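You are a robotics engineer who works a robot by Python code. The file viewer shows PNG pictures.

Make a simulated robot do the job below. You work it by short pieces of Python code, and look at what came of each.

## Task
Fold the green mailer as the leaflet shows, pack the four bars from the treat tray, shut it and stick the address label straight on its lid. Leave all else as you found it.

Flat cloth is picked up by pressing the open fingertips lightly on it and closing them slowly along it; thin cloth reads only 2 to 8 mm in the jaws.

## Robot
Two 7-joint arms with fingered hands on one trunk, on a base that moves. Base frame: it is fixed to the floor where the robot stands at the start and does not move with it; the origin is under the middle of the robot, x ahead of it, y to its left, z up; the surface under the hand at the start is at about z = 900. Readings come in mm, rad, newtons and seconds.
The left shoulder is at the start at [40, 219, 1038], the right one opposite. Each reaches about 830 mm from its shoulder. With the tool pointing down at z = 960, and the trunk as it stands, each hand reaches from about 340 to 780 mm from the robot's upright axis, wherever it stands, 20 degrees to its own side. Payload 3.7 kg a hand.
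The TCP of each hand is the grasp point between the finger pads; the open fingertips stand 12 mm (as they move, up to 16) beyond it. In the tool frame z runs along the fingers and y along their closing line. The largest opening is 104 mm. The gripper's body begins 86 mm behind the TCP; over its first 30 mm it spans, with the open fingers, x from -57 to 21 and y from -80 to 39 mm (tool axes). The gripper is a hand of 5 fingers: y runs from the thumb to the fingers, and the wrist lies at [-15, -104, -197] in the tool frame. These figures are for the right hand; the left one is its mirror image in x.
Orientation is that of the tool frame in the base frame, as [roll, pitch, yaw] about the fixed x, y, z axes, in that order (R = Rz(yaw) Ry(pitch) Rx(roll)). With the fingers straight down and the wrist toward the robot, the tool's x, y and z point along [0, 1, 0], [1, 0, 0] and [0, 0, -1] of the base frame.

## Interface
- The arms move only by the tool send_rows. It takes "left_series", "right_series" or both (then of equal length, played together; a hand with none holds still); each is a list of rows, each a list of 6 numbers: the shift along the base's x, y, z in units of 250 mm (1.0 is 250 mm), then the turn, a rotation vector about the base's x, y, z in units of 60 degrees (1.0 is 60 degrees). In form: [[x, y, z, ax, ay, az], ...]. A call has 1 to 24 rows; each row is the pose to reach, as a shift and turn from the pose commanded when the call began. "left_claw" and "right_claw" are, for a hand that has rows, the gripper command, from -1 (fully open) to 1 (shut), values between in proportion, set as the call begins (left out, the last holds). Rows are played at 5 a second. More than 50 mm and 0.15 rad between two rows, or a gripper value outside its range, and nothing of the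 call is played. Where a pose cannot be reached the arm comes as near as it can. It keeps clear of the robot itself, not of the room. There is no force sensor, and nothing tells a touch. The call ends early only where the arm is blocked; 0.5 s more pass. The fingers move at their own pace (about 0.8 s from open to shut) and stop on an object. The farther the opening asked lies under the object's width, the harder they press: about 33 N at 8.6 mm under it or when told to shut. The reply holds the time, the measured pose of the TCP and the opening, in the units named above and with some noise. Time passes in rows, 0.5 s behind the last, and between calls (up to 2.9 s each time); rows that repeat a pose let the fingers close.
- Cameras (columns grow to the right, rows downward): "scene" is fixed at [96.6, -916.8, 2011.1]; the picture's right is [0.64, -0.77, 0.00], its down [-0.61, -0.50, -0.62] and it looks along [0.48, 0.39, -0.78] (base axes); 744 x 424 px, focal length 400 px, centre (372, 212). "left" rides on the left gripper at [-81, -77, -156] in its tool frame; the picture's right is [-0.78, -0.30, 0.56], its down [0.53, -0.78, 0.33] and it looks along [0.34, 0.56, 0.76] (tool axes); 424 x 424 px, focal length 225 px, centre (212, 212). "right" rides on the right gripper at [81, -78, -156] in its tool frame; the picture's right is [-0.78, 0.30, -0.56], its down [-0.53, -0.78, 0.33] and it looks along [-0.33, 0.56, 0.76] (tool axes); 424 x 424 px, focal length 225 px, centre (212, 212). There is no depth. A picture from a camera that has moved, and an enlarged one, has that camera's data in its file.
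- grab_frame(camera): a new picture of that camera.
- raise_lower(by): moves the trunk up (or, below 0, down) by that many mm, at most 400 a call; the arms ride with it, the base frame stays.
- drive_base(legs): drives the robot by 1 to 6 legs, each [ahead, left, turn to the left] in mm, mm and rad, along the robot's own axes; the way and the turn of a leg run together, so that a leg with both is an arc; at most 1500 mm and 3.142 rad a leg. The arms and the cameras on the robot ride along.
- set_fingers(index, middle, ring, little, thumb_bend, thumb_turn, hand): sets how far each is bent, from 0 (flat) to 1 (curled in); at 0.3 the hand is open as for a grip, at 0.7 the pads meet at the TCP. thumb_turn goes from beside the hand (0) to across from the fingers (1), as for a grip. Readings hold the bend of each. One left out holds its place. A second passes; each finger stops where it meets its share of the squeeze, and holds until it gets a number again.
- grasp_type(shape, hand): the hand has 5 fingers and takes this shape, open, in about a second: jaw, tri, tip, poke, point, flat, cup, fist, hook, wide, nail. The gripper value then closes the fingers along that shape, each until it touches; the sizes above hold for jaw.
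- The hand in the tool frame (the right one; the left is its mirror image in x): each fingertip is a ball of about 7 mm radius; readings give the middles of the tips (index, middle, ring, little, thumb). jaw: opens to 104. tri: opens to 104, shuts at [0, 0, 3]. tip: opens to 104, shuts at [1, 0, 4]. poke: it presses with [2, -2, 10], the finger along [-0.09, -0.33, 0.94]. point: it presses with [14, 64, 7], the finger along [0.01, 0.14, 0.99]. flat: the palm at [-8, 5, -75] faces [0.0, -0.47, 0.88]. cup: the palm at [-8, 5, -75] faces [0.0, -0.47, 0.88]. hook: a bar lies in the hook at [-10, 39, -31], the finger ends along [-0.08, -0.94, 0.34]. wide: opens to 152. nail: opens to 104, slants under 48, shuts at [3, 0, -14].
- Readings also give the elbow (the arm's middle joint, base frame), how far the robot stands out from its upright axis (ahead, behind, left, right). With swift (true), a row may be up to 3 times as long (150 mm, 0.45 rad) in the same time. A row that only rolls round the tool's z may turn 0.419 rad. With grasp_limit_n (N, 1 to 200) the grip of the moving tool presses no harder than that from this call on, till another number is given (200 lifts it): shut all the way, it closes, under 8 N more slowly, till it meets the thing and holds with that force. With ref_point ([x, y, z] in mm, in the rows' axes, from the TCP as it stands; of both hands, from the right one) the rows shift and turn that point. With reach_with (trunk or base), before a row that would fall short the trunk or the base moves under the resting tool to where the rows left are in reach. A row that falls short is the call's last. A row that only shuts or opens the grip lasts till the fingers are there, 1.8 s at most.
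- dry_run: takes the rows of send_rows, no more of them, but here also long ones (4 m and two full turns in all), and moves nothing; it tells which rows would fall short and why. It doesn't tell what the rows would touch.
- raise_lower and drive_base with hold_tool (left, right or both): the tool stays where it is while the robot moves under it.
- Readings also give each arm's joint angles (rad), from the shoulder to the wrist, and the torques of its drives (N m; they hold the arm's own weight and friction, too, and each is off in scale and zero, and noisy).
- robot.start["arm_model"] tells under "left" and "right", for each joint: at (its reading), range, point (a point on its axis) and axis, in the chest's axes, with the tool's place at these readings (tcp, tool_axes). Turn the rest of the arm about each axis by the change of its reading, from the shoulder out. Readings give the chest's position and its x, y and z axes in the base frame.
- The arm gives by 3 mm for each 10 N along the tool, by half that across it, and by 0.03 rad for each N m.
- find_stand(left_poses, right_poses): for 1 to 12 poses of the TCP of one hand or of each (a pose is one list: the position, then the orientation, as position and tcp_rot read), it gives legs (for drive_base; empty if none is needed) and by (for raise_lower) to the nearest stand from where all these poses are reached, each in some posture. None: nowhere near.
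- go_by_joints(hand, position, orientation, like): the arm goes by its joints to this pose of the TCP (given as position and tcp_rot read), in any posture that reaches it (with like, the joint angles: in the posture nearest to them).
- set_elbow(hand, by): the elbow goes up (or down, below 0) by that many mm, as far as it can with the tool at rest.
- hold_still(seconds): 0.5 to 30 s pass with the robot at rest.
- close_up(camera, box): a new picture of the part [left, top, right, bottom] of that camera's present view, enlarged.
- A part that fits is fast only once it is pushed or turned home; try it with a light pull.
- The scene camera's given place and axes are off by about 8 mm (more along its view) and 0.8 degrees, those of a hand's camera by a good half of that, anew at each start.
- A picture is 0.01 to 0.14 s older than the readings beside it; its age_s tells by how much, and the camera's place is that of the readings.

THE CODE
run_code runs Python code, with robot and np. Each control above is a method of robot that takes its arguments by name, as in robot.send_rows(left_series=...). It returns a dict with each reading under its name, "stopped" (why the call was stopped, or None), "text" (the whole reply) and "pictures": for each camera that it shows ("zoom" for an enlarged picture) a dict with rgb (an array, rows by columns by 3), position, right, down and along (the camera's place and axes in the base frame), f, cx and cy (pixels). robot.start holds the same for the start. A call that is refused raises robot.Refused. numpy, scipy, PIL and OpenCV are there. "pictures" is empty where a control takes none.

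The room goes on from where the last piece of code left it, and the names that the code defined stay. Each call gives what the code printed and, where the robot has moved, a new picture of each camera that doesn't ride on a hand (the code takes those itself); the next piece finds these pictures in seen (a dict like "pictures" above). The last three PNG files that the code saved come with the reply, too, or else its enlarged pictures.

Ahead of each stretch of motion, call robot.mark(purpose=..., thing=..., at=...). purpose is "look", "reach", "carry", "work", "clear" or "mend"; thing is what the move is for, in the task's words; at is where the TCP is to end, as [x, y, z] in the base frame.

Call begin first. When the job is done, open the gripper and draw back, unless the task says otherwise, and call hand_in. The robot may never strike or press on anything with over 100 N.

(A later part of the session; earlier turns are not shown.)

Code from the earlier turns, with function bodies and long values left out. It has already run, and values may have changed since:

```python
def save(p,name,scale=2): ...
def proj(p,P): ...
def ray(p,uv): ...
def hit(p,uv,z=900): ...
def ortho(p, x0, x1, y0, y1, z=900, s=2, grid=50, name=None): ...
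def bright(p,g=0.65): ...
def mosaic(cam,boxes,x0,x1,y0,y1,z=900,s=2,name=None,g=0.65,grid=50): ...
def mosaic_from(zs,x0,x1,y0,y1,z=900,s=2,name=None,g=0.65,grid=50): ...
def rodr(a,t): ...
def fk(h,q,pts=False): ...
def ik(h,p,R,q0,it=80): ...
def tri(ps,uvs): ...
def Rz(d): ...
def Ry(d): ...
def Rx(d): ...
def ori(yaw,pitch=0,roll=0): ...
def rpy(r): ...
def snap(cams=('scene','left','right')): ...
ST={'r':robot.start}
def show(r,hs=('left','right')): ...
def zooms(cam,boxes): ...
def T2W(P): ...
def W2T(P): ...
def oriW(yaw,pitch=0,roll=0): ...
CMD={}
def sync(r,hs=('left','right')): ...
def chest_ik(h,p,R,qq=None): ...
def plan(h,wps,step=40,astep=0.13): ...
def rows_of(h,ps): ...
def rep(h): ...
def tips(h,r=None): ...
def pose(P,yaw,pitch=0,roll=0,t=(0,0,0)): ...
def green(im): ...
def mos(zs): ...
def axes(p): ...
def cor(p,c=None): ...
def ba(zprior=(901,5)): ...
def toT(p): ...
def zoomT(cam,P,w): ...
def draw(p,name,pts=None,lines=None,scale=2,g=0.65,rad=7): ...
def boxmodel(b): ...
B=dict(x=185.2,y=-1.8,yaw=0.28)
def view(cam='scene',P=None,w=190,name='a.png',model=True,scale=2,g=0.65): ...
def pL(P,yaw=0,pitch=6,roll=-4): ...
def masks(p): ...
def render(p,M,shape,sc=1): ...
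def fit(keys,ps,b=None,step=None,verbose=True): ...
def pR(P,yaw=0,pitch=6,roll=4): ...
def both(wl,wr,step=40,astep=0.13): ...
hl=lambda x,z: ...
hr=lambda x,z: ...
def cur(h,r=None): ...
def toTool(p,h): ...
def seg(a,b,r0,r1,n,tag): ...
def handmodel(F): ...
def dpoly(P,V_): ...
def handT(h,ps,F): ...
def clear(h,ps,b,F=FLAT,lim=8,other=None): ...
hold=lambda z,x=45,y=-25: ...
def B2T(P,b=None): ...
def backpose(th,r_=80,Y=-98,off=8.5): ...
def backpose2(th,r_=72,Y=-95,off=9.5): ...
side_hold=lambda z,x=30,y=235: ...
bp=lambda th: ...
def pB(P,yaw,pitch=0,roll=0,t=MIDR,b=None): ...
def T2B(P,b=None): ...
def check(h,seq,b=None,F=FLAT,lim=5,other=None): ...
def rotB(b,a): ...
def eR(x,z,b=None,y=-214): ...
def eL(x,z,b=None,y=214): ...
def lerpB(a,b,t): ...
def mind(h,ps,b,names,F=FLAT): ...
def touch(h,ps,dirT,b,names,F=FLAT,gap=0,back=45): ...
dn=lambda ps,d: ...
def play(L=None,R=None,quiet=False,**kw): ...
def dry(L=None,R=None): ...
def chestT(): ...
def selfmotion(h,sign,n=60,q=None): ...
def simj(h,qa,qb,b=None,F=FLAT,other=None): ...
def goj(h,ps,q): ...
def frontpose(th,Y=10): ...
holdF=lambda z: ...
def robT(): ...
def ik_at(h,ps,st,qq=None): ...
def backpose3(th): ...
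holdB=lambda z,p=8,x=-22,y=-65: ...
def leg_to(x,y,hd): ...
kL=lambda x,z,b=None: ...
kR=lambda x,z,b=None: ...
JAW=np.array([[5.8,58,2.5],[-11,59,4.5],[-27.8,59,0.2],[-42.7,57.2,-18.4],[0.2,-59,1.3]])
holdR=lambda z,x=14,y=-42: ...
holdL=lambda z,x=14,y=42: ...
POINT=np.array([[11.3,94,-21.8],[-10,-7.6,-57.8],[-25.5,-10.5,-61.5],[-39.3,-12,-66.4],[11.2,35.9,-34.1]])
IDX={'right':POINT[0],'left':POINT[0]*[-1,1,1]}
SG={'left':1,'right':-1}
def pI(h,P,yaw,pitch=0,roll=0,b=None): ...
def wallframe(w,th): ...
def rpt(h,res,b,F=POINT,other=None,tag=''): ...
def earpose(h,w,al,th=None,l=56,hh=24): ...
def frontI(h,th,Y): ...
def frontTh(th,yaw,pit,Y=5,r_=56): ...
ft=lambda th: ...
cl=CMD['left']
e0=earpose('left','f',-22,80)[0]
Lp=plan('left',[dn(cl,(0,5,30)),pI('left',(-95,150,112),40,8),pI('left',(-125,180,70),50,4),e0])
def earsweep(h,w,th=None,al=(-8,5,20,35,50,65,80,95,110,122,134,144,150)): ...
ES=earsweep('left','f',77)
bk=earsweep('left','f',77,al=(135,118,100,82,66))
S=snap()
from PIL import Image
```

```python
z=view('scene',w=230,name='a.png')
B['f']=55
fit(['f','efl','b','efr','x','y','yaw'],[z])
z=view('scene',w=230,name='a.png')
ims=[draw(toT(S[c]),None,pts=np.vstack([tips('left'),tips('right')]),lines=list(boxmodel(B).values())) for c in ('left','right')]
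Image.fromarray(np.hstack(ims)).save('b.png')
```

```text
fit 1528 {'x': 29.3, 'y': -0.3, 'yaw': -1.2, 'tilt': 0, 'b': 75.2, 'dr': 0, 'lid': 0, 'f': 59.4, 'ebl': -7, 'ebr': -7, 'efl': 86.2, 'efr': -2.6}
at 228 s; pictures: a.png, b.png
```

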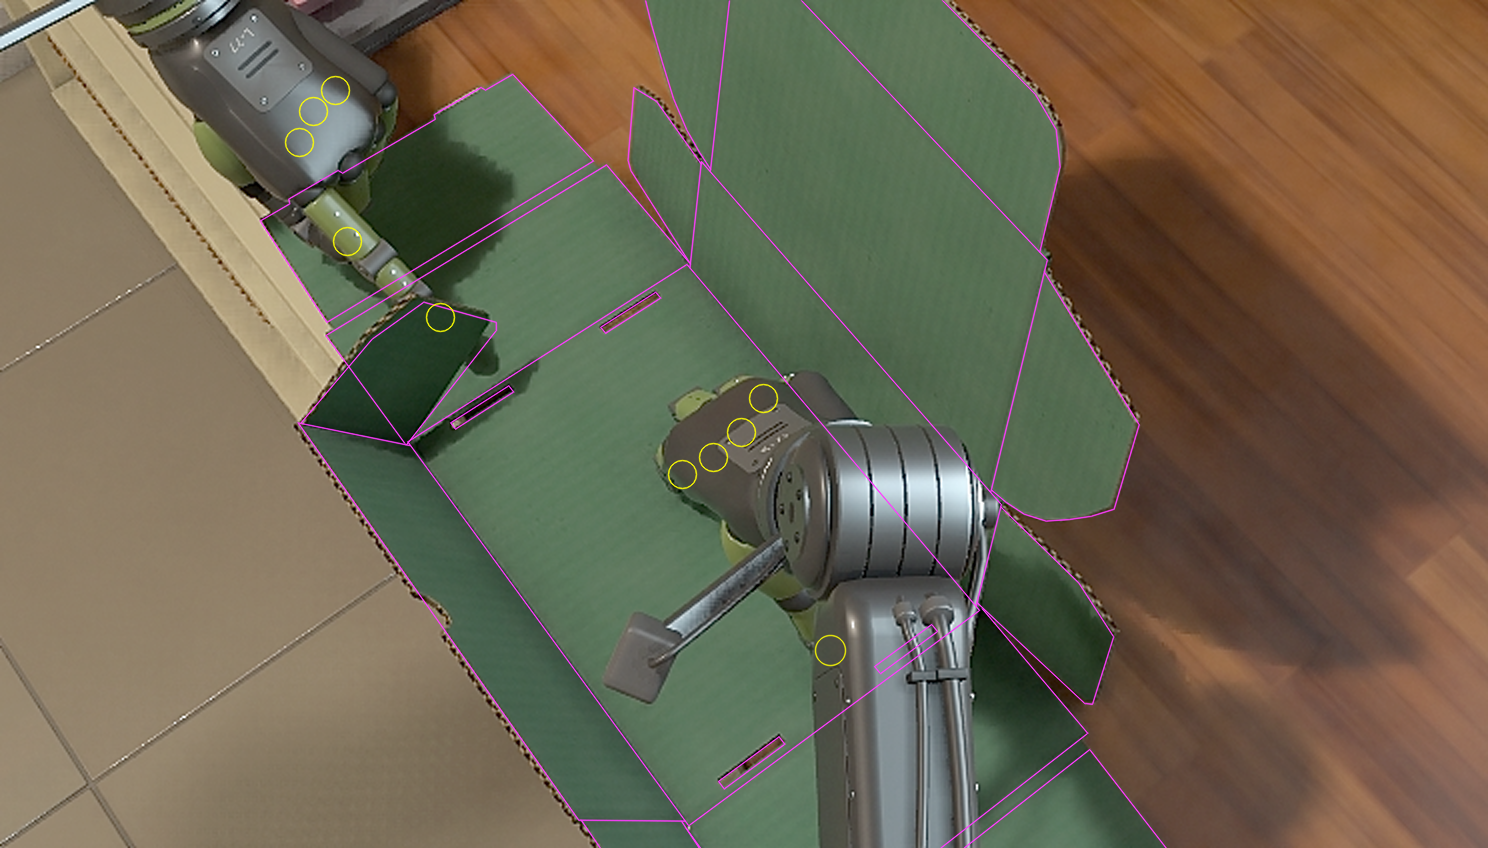

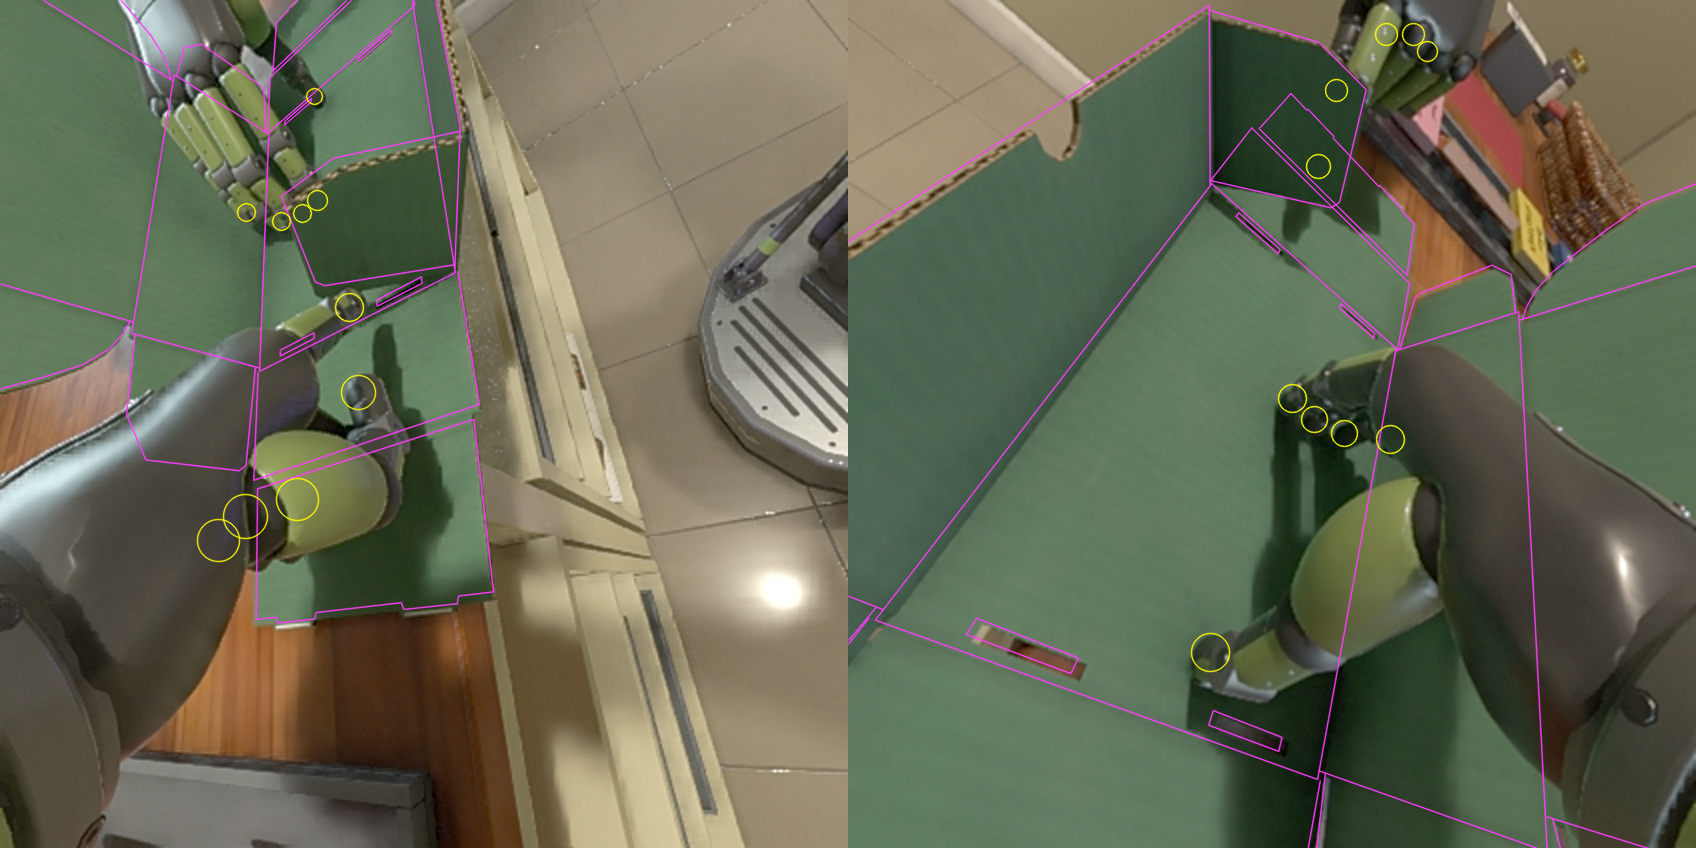

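```python
B['efl']=84
def earsw(h,w,als,l=58,hh=15,th=None):
    return [earpose(h,w,a,th,l=l,hh=hh) for a in als]
als=[-10,5,20,35,50,65,80,95,110,122,131,138]
res=earsw('left','b',als)
oth=(CMD['right'],JAW)
for a,r_ in zip(als,res):
    rpt('left',r_,dict(B,ebl=a),other=oth,tag=str(a)); print('     tip',T2B(W2T(r_[0][0]+r_[0][1]@IDX['left'])).round(1))
print(T2B(tips('left')).round(1))
print(robot.start['arm_model']['left'])
```

```text
-10 ebl:index -15.0 {'table': ('index', 0.6)} q4 0.13 q6 -1.40 IK 3
     tip [115.8 178.3   7.6]
5 ebl:index -8.4 {'table': ('index', 6.4)} q4 0.51 q6 -1.41 
     tip [ 93.9 182.7  13.4]
20 ebl:index -3.5 {} q4 0.71 q6 -1.42 
     tip [ 74.1 180.1  18.6]
35 ebl:index 0.5 {} q4 0.86 q6 -1.43 
     tip [ 57.  172.4  23.1]
50 ebl:index 0.5 {} q4 0.98 q6 -1.43 
     tip [ 44.8 163.7  26.3]
65 ebl:index 0.5 {} q4 1.11 q6 -1.41 
     tip [ 35.3 152.1  28.9]
80 ebl:index 0.5 {} q4 1.20 q6 -1.40 
     tip [ 29.  138.3  30.5]
95 ebl:index 0.5 {} q4 1.28 q6 -1.38 
     tip [ 26.3 123.2  31.2]
110 ebl:index 0.5 {} q4 1.34 q6 -1.37 
     tip [ 27.5 108.   30.9]
122 ebl:index 0.5 {} q4 1.36 q6 -1.36 
     tip [31.2 96.3 29.9]
131 ebl:index 0.5 {} q4 1.36 q6 -1.36 
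     tip [35.4 88.3 28.8]
138 ebl:index 0.5 {} q4 1.36 q6 -1.36 
     tip [39.6 82.6 27.7]
[[-37.2 147.6  40.5]
 [-45.7 250.3  81.4]
 [-32.9 254.6  91.2]
 [-18.8 259.8  90.6]
 [-51.8 204.4  54.7]]
{'at': [1.77395, 0.75433, -0.74543, 1.4591, 1.15855, -2.01184, 0.47735], 'range': [[-1.15192, 2.96706], [-0.40143, 2.56563], [-2.56563, 2.56563], [0.03491, 2.51327], [-2.86234, 2.86234], [-2.00713, 2.00713], [-3.00197, 3.00197]], 'point': [[38.0, 150.1, 0.7], [38.0, 218.6, 0.8], [105.9, 283.8, 14.9], [270.4, 425.9, 64.2], [319.8, 401.7, 142.7], [396.0, 319.0, 307.0], [429.2, 319.1, 263.2]], 'axis': [[0.0, -1.0, -0.0005], [-0.2036, -0.0005, 0.979], [-0.7135, -0.6847, -0.1487], [0.6308, -0.5353, -0.5618], [-0.3827, 0.4153, -0.8253], [-0.3658, -0.8884, -0.2774], [-0.6038, -0.0003, 0.7971]], 'slides': [False, False, False, False, False, False, False], 'tcp': [500.9, 304.1, 110.0], 'tool_axes': [[-0.0004, 1.0, 0.0001], [1.0, 0.0004, 0.0025], [0.0025, 0.0001, -1.0]]}
at 228 s; pictures: none, as the robot has not moved
```

```python
def earp(h,w,al,yaw,pit,l,hh,th=None,b=None,roll=0):
    b=b or B
    t=SG[h]; th=b[w] if th is None else th; o,u,n=wallframe(w,th); a=np.radians(al); ey=np.array([0,t,0.])
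    v=np.cos(a)*ey+np.sin(a)*n; mm=np.cos(a)*n-np.sin(a)*ey
    k='e'+w+h[0]
    ps=pI(h,o+ey*120.3+v*l+u*hh-mm*8.5,yaw,pit,roll,b=b)
    return touch(h,ps,mm@Rz(b['yaw']).T,dict(b,**{w:th,k:al}),[k],F=POINT,back=25)
for yaw in (55,62,70):
  for pit in (0,-12):
    for l,hh in ((62,30),(62,45)):
        r_=earp('left','b',-7,yaw,pit,l,hh); rpt('left',r_,dict(B,ebl=-7),other=oth,tag=f'{yaw} {pit} {l} {hh}'); print('     tip',T2B(W2T(r_[0][0]+r_[0][1]@IDX['left'])).round(1))
print(robT(), W2T(ST['r']['left_elbow']))
```

```text
55 0 62 30 ebl:index -23.6 {} q4 0.87 q6 -1.22 
     tip [124.7 177.9  20.7]
55 0 62 45 ebl:index -20.3 {} q4 0.89 q6 -1.25 
     tip [125.4 178.3  36.1]
55 -12 62 30 ebl:index -25 {} q4 0.78 q6 -1.35 
     tip [126.1 177.8  20.4]
55 -12 62 45 ebl:index -16.4 {} q4 0.84 q6 -1.38 
     tip [121.7 178.8  37.1]
62 0 62 30 ebl:index -18.5 {} q4 0.67 q6 -1.31 
     tip [119.9 178.5  22. ]
62 0 62 45 ebl:index -17.0 {} q4 0.67 q6 -1.33 
     tip [122.3 178.7  36.9]
62 -12 62 30 ebl:index -22.5 {} q4 0.58 q6 -1.40 
     tip [123.7 178.1  21. ]
62 -12 62 45 ebl:index -13.8 {} q4 0.65 q6 -1.42 
     tip [119.2 179.1  37.7]
70 0 62 30 ebl:index -14.2 {} q4 0.13 q6 -1.42 IK 1
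     tip [115.8 179.1  23.1]
70 0 62 45 ebl:index -13.0 {} q4 0.13 q6 -1.44 IK 1
     tip [118.4 179.2  37.9]
70 -12 62 30 ebl:index -17.7 {} q4 0.13 q6 -1.44 IK 2
     tip [119.2 178.6  22.2]
70 -12 62 45 ebl:index -12.0 {} q4 0.20 q6 -1.47 
     tip [117.5 179.3  38.2]
(np.float64(-452.447238907198), np.float64(-29.47670275408765), np.float64(13.955638998908192), np.float64(294.0)) [-300.07  439.06  185.4 ]
at 228 s; pictures: none, as the robot has not moved
```

```python
def backear(h,al,b=None,th=None):
    yaw=np.interp(al,[-7,20,50,90,140],[64,68,73,72,64]); pit=np.interp(al,[0,90,150],[0,-6,-12])
    return earp(h,'b',al,yaw,pit,np.interp(al,[-7,35],[63,58]),np.interp(al,[-7,35,80],[32,24,16]),b=b,th=th)
als=[-7,6,20,35,50,65,80,95,110,121,130,138]
res=[backear('left',a) for a in als]
for a,r_ in zip(als,res):
    rpt('left',r_,dict(B,ebl=a),other=oth,tag=str(a)); print('     tip',T2B(W2T(r_[0][0]+r_[0][1]@IDX['left'])).round(1))
sw=[r_[0] for r_ in res]
app=[pI('left',(-15,172,42),66,0),pI('left',(50,205,38),63,0),pI('left',(105,212,32),60,0),pI('left',(128,200,27),61,0)]
seq=plan('left',app+sw[:1],step=45)
check('left',seq,F=POINT,lim=8,other=oth)
seq=plan('left',app+sw,step=45); print(len(seq)); dry(L=seq)
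```

```text
-7 ebl:index -16.2 {} q4 0.60 q6 -1.34 
     tip [118.3 179.8  24.5]
6 ebl:index -9.8 {} q4 0.74 q6 -1.36 
     tip [ 97.9 183.3  27.3]
20 ebl:index -4.8 {} q4 0.87 q6 -1.38 
     tip [ 78.2 181.   29.8]
35 ebl:index -0.2 {} q4 0.97 q6 -1.40 
     tip [ 59.8 172.8  31.7]
50 ebl:index 0.5 {} q4 1.03 q6 -1.42 
     tip [ 46.5 163.7  32.5]
65 ebl:index 0.5 {} q4 1.14 q6 -1.40 
     tip [ 36.2 152.1  32.4]
80 ebl:index 0.5 {} q4 1.22 q6 -1.39 
     tip [ 29.2 138.3  31.5]
95 ebl:index 0.5 {} q4 1.28 q6 -1.38 
     tip [ 26.6 123.2  32.2]
110 ebl:index 0.5 {} q4 1.33 q6 -1.37 
     tip [ 27.7 108.   31.9]
121 ebl:index 0.5 {} q4 1.35 q6 -1.37 
     tip [31.  97.3 31. ]
130 ebl:index 0.5 {} q4 1.36 q6 -1.36 
     tip [35.2 89.1 29.9]
138 ebl:index 0.5 {} q4 1.35 q6 -1.36 
     tip [39.8 82.6 28.7]
7 [122. 267.   3.] {'ebl': ('index', 0.2)}  
19
every row is in reach
at 230 s; pictures: scene
```

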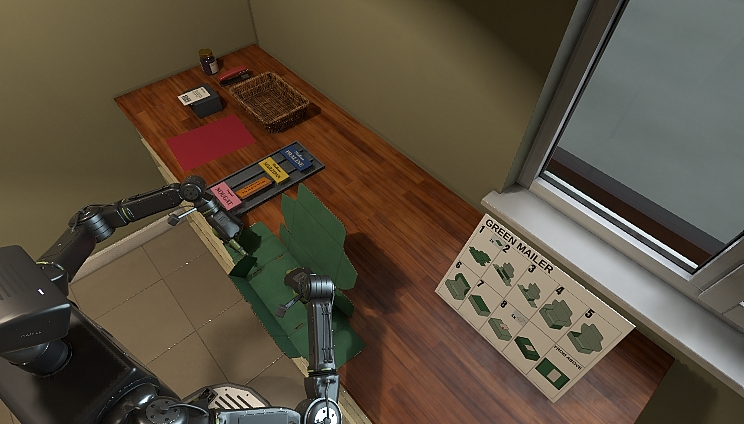

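```python
robot.mark(purpose='work',thing='left back ear of the green mailer',at=seq[-1][0].round().tolist())
play(L=seq)
B['ebl']=136
S=snap(('left','right'))
z=view('scene',w=230,name='a.png')
def hv(S,name='b.png',model=True):
    ims=[draw(toT(S[c]),None,pts=np.vstack([tips('left'),tips('right')]) if model else None,lines=list(boxmodel(B).values()) if model else None) for c in ('left','right') if c in S]
    Image.fromarray(np.hstack(ims)).save(name)
hv(S)
```

```text
left t 234.9 T [ 39.9 173.   25.3] err [-1.3 -0.8  0.4] rot [ 0.   0.1 -0.1] w 49.7 tq [15.91, 1.23, 6.06, 1.74, -0.11, 0.51, 0.19]
   q [1.206, 0.45, -1.145, 1.36, 1.443, -1.36, -0.588]
at 237 s; pictures: scene, a.png, b.png
```

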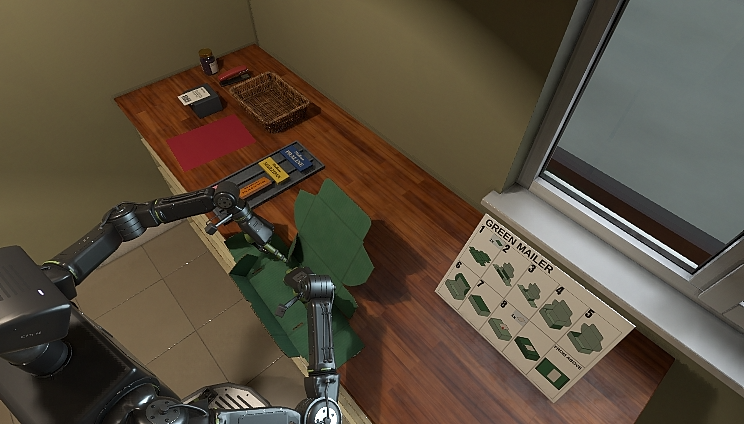

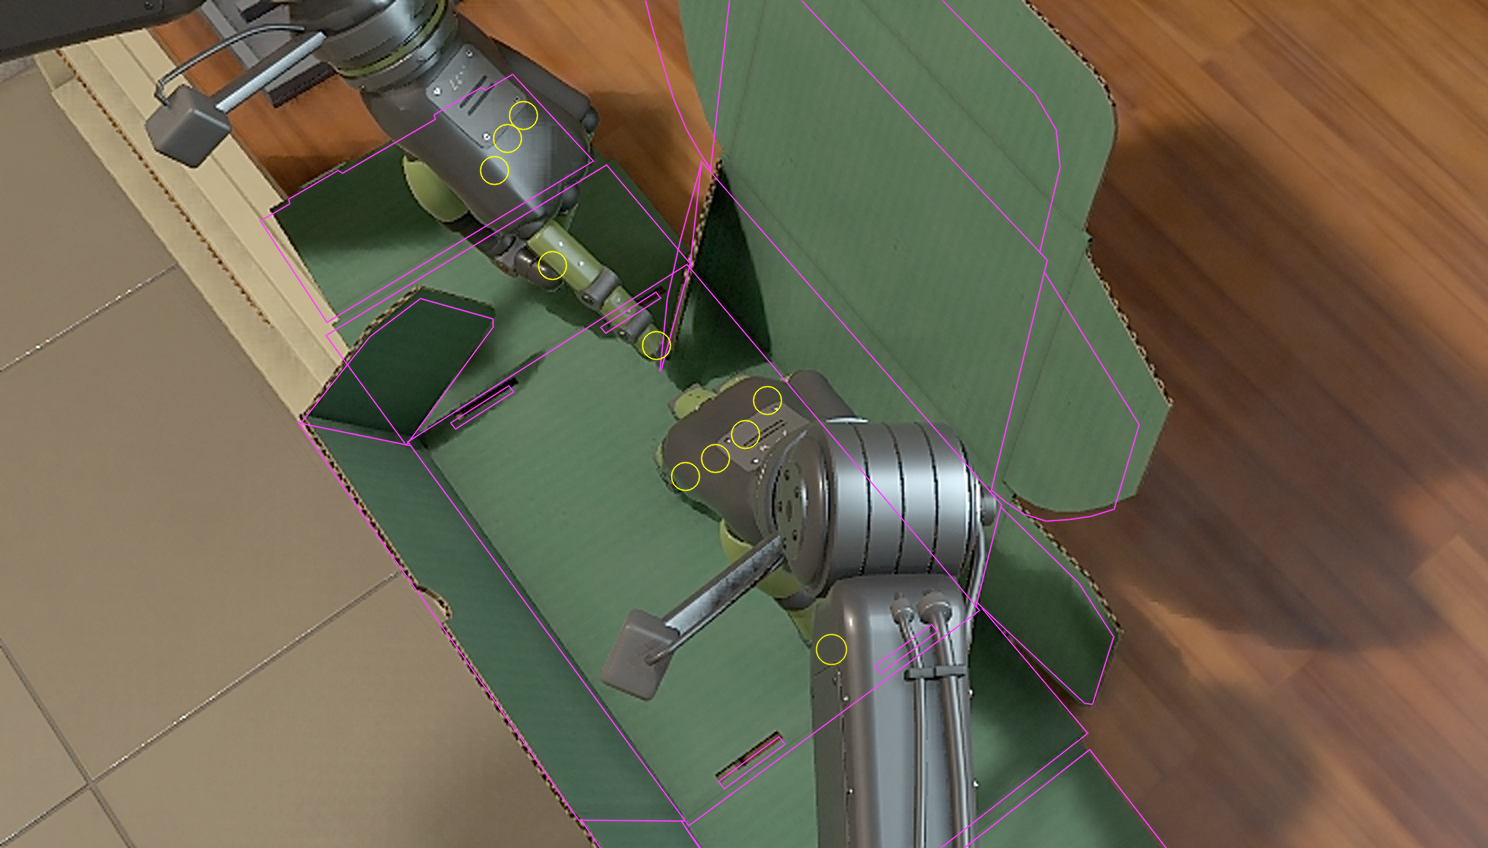

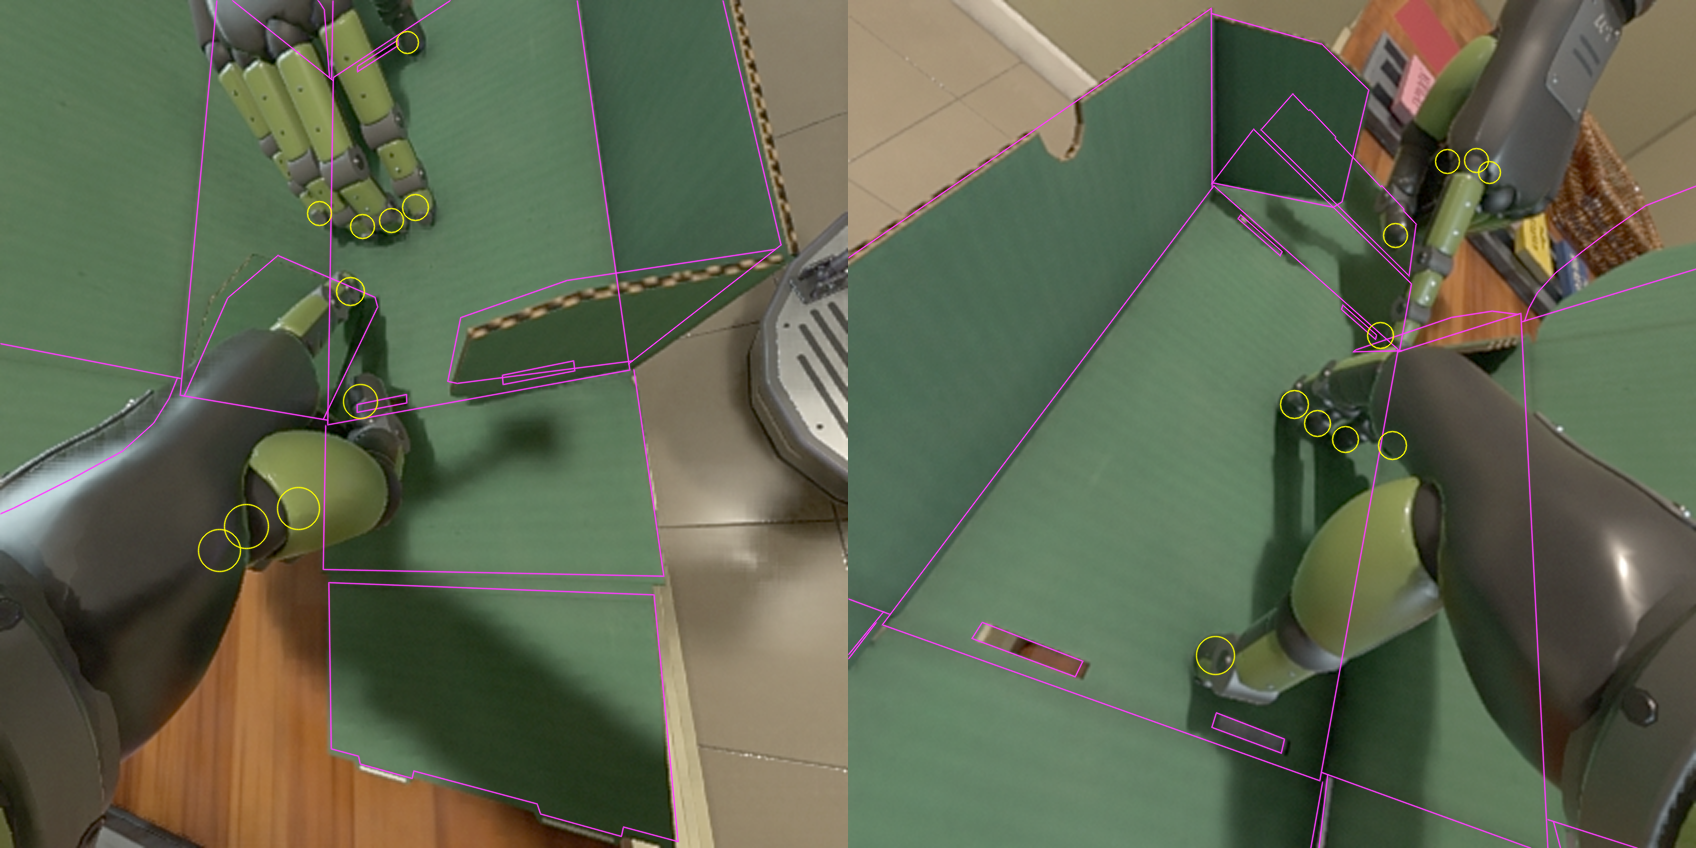

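```python
zl=toT(S['left'])
fit(['f','b','lid','x','y','yaw'],[z])
# ear corners in left cam picture (scale 2)
for al in (134,138,142,146):
    M=boxmodel(dict(B,ebl=al))['ebl']; print(al,(proj(zl,M[3:5])*2).round(), (proj(z,M[2:6])*2).round().tolist())
```

```text
fit 1537 {'x': 31.0, 'y': 2.4, 'yaw': -2.2, 'tilt': 0, 'b': 68.9, 'dr': 0, 'lid': 1.2, 'f': 59.8, 'ebl': 136, 'ebr': -7, 'efl': 84, 'efr': -2.6}
134 [[255. 265.]
 [207. 309.]] [[660.0, 355.0], [678.0, 278.0], [695.0, 224.0], [721.0, 153.0]]
138 [[252. 261.]
 [206. 306.]] [[670.0, 357.0], [689.0, 281.0], [702.0, 226.0], [721.0, 153.0]]
142 [[249. 259.]
 [205. 303.]] [[681.0, 359.0], [700.0, 283.0], [710.0, 227.0], [721.0, 153.0]]
146 [[247. 257.]
 [204. 301.]] [[692.0, 361.0], [711.0, 284.0], [717.0, 228.0], [721.0, 153.0]]
at 237 s; pictures: none, as the robot has not moved
```

```python
oth=(CMD['right'],JAW)
IDJ={'right':JAW[0],'left':JAW[0]*[-1,1,1]}; MDJ={'right':JAW[1],'left':JAW[1]*[-1,1,1]}; THJ={'right':JAW[4],'left':JAW[4]*[-1,1,1]}
Bn=dict(B,b=75,ebl=78,f=87,lid=0)
def strad(yaw,pit,X,Y,z): return pB((X,Y,z),yaw,pit,0,MDJ['left'])
for yaw in (-20,-30,-40):
  for pit in (-10,-20):
    ps=strad(yaw,pit,30,62,9)
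    ps,w,s=touch('left',ps,Rz(B['yaw'])@[1,0,0],Bn,['f'],F=JAW,back=60) if False else (ps,'',0)
    # slide from -X until the thumb touches the wall
    for X in np.arange(-30,50,1.):
        ps=strad(yaw,pit,X,62,9); m,w=mind('left',ps,Bn,['f'],JAW)
        if m<0.3: break
    q,e,er=chest_ik('left',*ps)
    print(yaw,pit,X,w,clear('left',ps,Bn,F=JAW,lim=15,other=oth),np.round(q,2),round(e,1))
    print('   ',T2B(W2T((JAW*[-1,1,1])@ps[1].T+ps[0])).round().tolist())
```

```text
-20 -10 17.0 f:thumb {'base': ('middle', -0.6), 'f': ('thumb', 0.4), 'table': ('middle', 2.0), 'other': ('index', 'middle', 19.1)} [ 1.16  0.38 -1.25  1.78  0.93 -1.42  0.66] 0.0
    [[11.0, 46.0, 11.0], [17.0, 62.0, 9.0], [23.0, 78.0, 13.0], [30.0, 91.0, 32.0], [-96.0, 91.0, 33.0]]
-20 -20 10.0 f:thumb {'base': ('middle', -0.6), 'f': ('thumb', -0.2), 'table': ('middle', 2.0), 'other': ('index', 'middle', 16.9)} [ 1.24  0.3  -1.27  1.64  1.09 -1.54  0.61] 0.1
    [[4.0, 46.0, 11.0], [10.0, 62.0, 9.0], [17.0, 77.0, 13.0], [27.0, 90.0, 31.0], [-97.0, 89.0, 52.0]]
-30 -10 11.0 f:thumb {'base': ('middle', -0.6), 'f': ('thumb', 0.2), 'efl': ('thumb', 5.4), 'table': ('middle', 2.0), 'other': ('index', 'index', 21.5)} [ 1.15  0.42 -1.24  1.77  1.02 -1.36  0.44] 0.0
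    [[2.0, 48.0, 11.0], [11.0, 62.0, 9.0], [20.0, 76.0, 13.0], [29.0, 88.0, 32.0], [-95.0, 110.0, 33.0]]
-30 -20 4.0 f:thumb {'base': ('middle', -0.6), 'f': ('thumb', -0.0), 'efl': ('thumb', 8.7), 'table': ('middle', 2.0), 'other': ('middle', 'middle', 20.0)} [ 1.24  0.33 -1.27  1.64  1.15 -1.5   0.42] 0.0
    [[-5.0, 48.0, 11.0], [4.0, 62.0, 9.0], [14.0, 76.0, 13.0], [25.0, 86.0, 31.0], [-97.0, 107.0, 52.0]]
-40 -10 3.0 f:thumb {'base': ('middle', -0.6), 'f': ('thumb', -0.0), 'efl': ('thumb', 1.4), 'table': ('middle', 2.0)} [ 1.15  0.46 -1.22  1.76  1.12 -1.32  0.22] 0.0
    [[-8.0, 50.0, 11.0], [3.0, 62.0, 9.0], [14.0, 74.0, 13.0], [25.0, 85.0, 32.0], [-93.0, 128.0, 33.0]]
-40 -20 -5.0 f:thumb {'base': ('middle', -0.6), 'f': ('thumb', 0.2), 'efl': ('thumb', 0.2), 'table': ('middle', 2.0), 'other': ('middle', 'middle', 20.9)} [ 1.24  0.36 -1.26  1.65  1.2  -1.48  0.23] 0.0
    [[-16.0, 49.0, 11.0], [-5.0, 62.0, 9.0], [7.0, 74.0, 13.0], [20.0, 82.0, 31.0], [-96.0, 124.0, 52.0]]
at 237 s; pictures: none, as the robot has not moved
```

```python
B.update(b=75,lid=0,ebl=78)
back=[backear('left',a,th=72)[0] for a in (125,108,90,74)]
up=[pI('left',(15,152,75),68,-6),pI('left',(5,120,125),55,-10)]
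seq=plan('left',back+up,step=45)
check('left',seq[4:],F=POINT,lim=6,other=oth)
print(W2T(seq[-1][0]), clear('left',seq[-1],B,F=JAW,lim=25,other=oth))
ap=[strad(-32,-15,-32,68,95),strad(-25,-15,-36,62,60),strad(-25,-15,-34,60,24),strad(-25,-15,-12,60,15),strad(-25,-15,9,60,13)]
old=CMD['left']; CMD['left']=seq[-1]; seq2=plan('left',ap,step=30); CMD['left']=old
check('left',seq2,F=JAW,lim=8,other=oth)
dry(L=seq+seq2)
```

```text
0 [ 43. 244.  42.] {'ebl': ('index', 5.4)}  
[ -2.1  209.24 119.85] {}
9 [-33.  79.  35.] {'base': ('middle', 5.4), 'f': ('thumb', -9.3)}  
10 [-12.  78.  33.] {'base': ('middle', 3.4), 'f': ('thumb', -2.9), 'table': ('middle', 6.0), 'other': ('index', 'index', 19.9)}  
every row is in reach
at 239 s; pictures: scene
```

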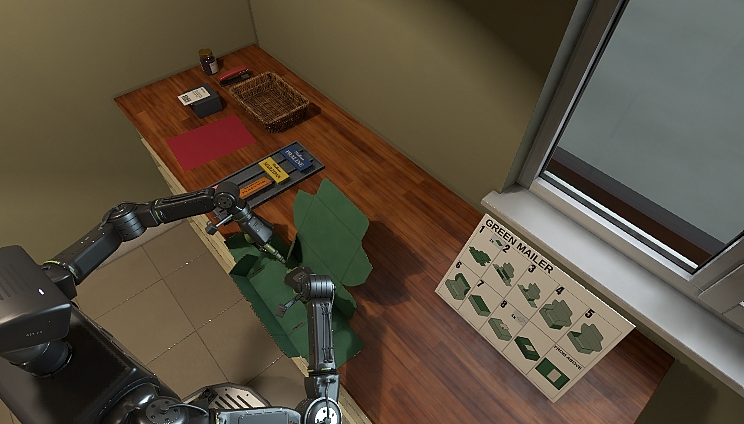

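```python
robot.mark(purpose='clear',thing='left back ear of the green mailer',at=seq[-1][0].round().tolist())
play(L=seq)
r=robot.grasp_type(shape='jaw',hand='left'); ST['r']=r
robot.mark(purpose='work',thing='front wall of the green mailer',at=seq2[-1][0].round().tolist())
if ST['ok']: play(L=seq2)
B['f']=85
S=snap(('left','right'))
z=view('scene',w=230,name='a.png')
fit(['f','b','x','y','yaw'],[z])
z=view('scene',w=230,name='a.png')
hv(S); print(T2B(tips('left')).round(1))
```

```text
left t 241.7 T [ -2.7 209.7 119.4] err [-0.6  0.5 -0.5] rot [ 0.4 -0.1 -0. ] w 45.6 tq [14.8, 0.34, 6.31, 1.21, 0.41, 0.44, 0.08]
   q [1.309, 0.641, -1.056, 1.625, 1.517, -1.487, -0.326]
left t 245.8 T [-13.3  77.1  33.8] err [-0.9 -0.7  1.2] rot [ 0.3  0.3 -0.2] w 101.1 tq [13.83, -0.24, 5.92, 1.1, -0.75, 0.86, 0.18]
   q [1.234, 0.36, -1.286, 1.728, 1.077, -1.452, 0.564]
fit 1582 {'x': 31.1, 'y': 1.7, 'yaw': -2.3, 'tilt': 0, 'b': 63.6, 'dr': 0, 'lid': 0, 'f': 96.9, 'ebl': 78, 'ebr': -7, 'efl': 84, 'efr': -2.6}
[[   0.7   43.8   16.7]
 [   7.5   59.9   14.1]
 [  15.6   73.7   17.4]
 [  21.1   87.4   36.2]
 [-102.6   98.4   51.2]]
at 250 s; pictures: scene, a.png, b.png
```

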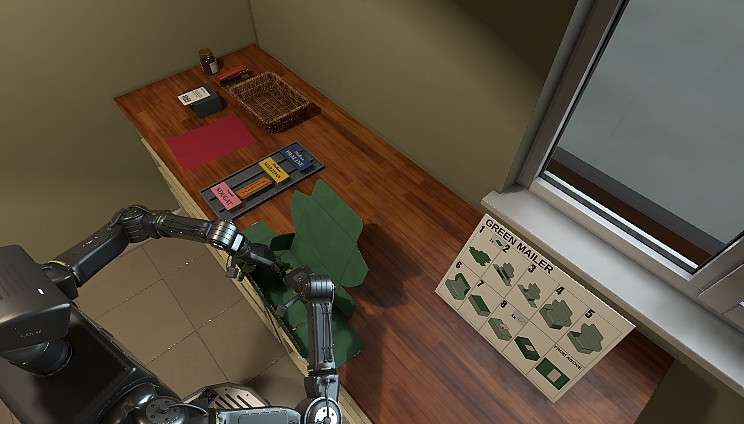

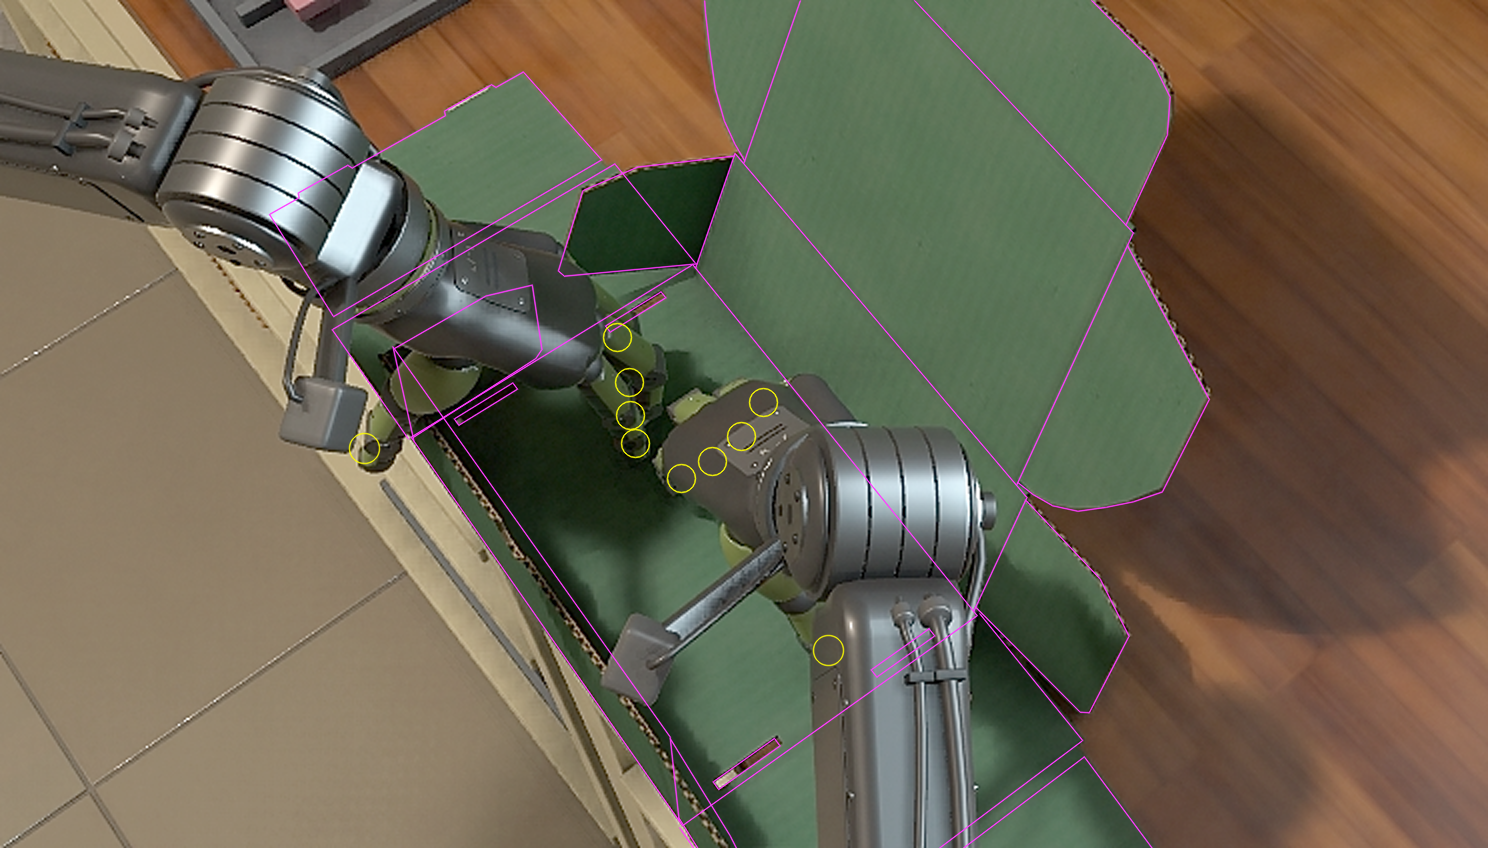

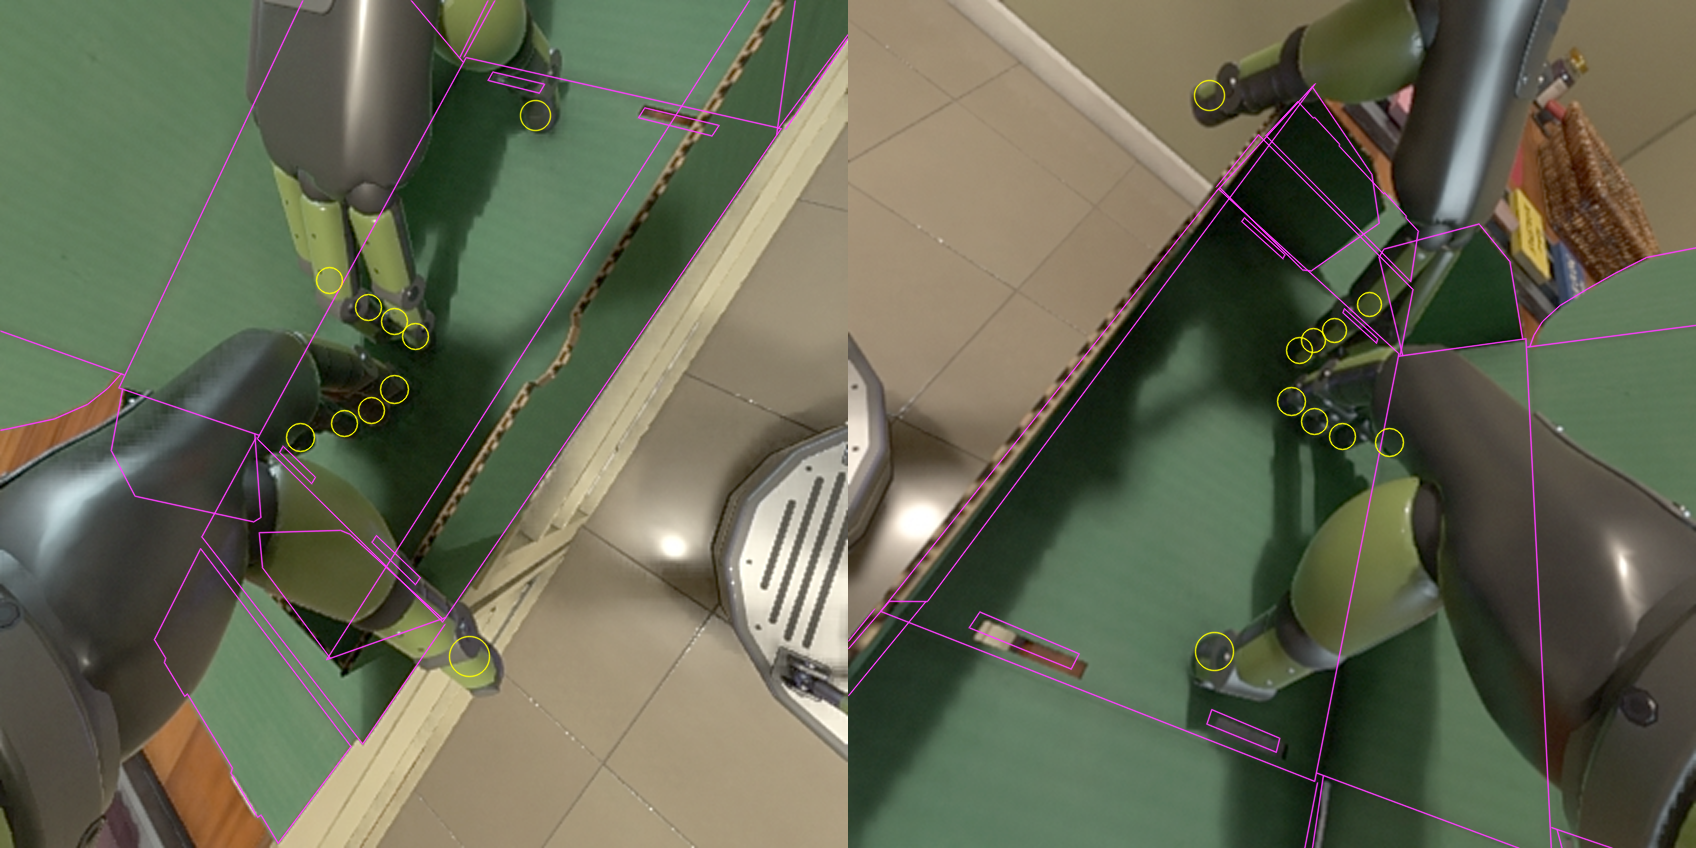

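```python
B['f']=92
robot.mark(purpose='work',thing='base of the green mailer',at=strad(-25,-15,-7,60,2.5)[0].round().tolist())
seq=plan('left',[strad(-25,-15,-6,60,11),strad(-25,-15,-7,60,2.5)])
play(L=seq)
S=snap(('left','right'))
B['f']=86
z=view('scene',w=230,name='a.png')
hv(S); print(T2B(tips('left')).round(1))
```

```text
left t 251.5 T [-26.7  75.6  27.6] err [ 1.4 -2.1  5.5] rot [-0.2 -1.   0.1] w 90.1 tq [9.08, 0.64, 1.95, 1.32, 0.35, -0.33, 0.13]
   q [1.206, 0.391, -1.293, 1.803, 1.035, -1.442, 0.606]
[[ -12.2   41.8   11.8]
 [  -5.3   57.5   10. ]
 [   2.6   71.8   12.7]
 [  10.    86.3   31.7]
 [-109.6   94.6   38.8]]
at 253 s; pictures: scene, a.png, b.png
```

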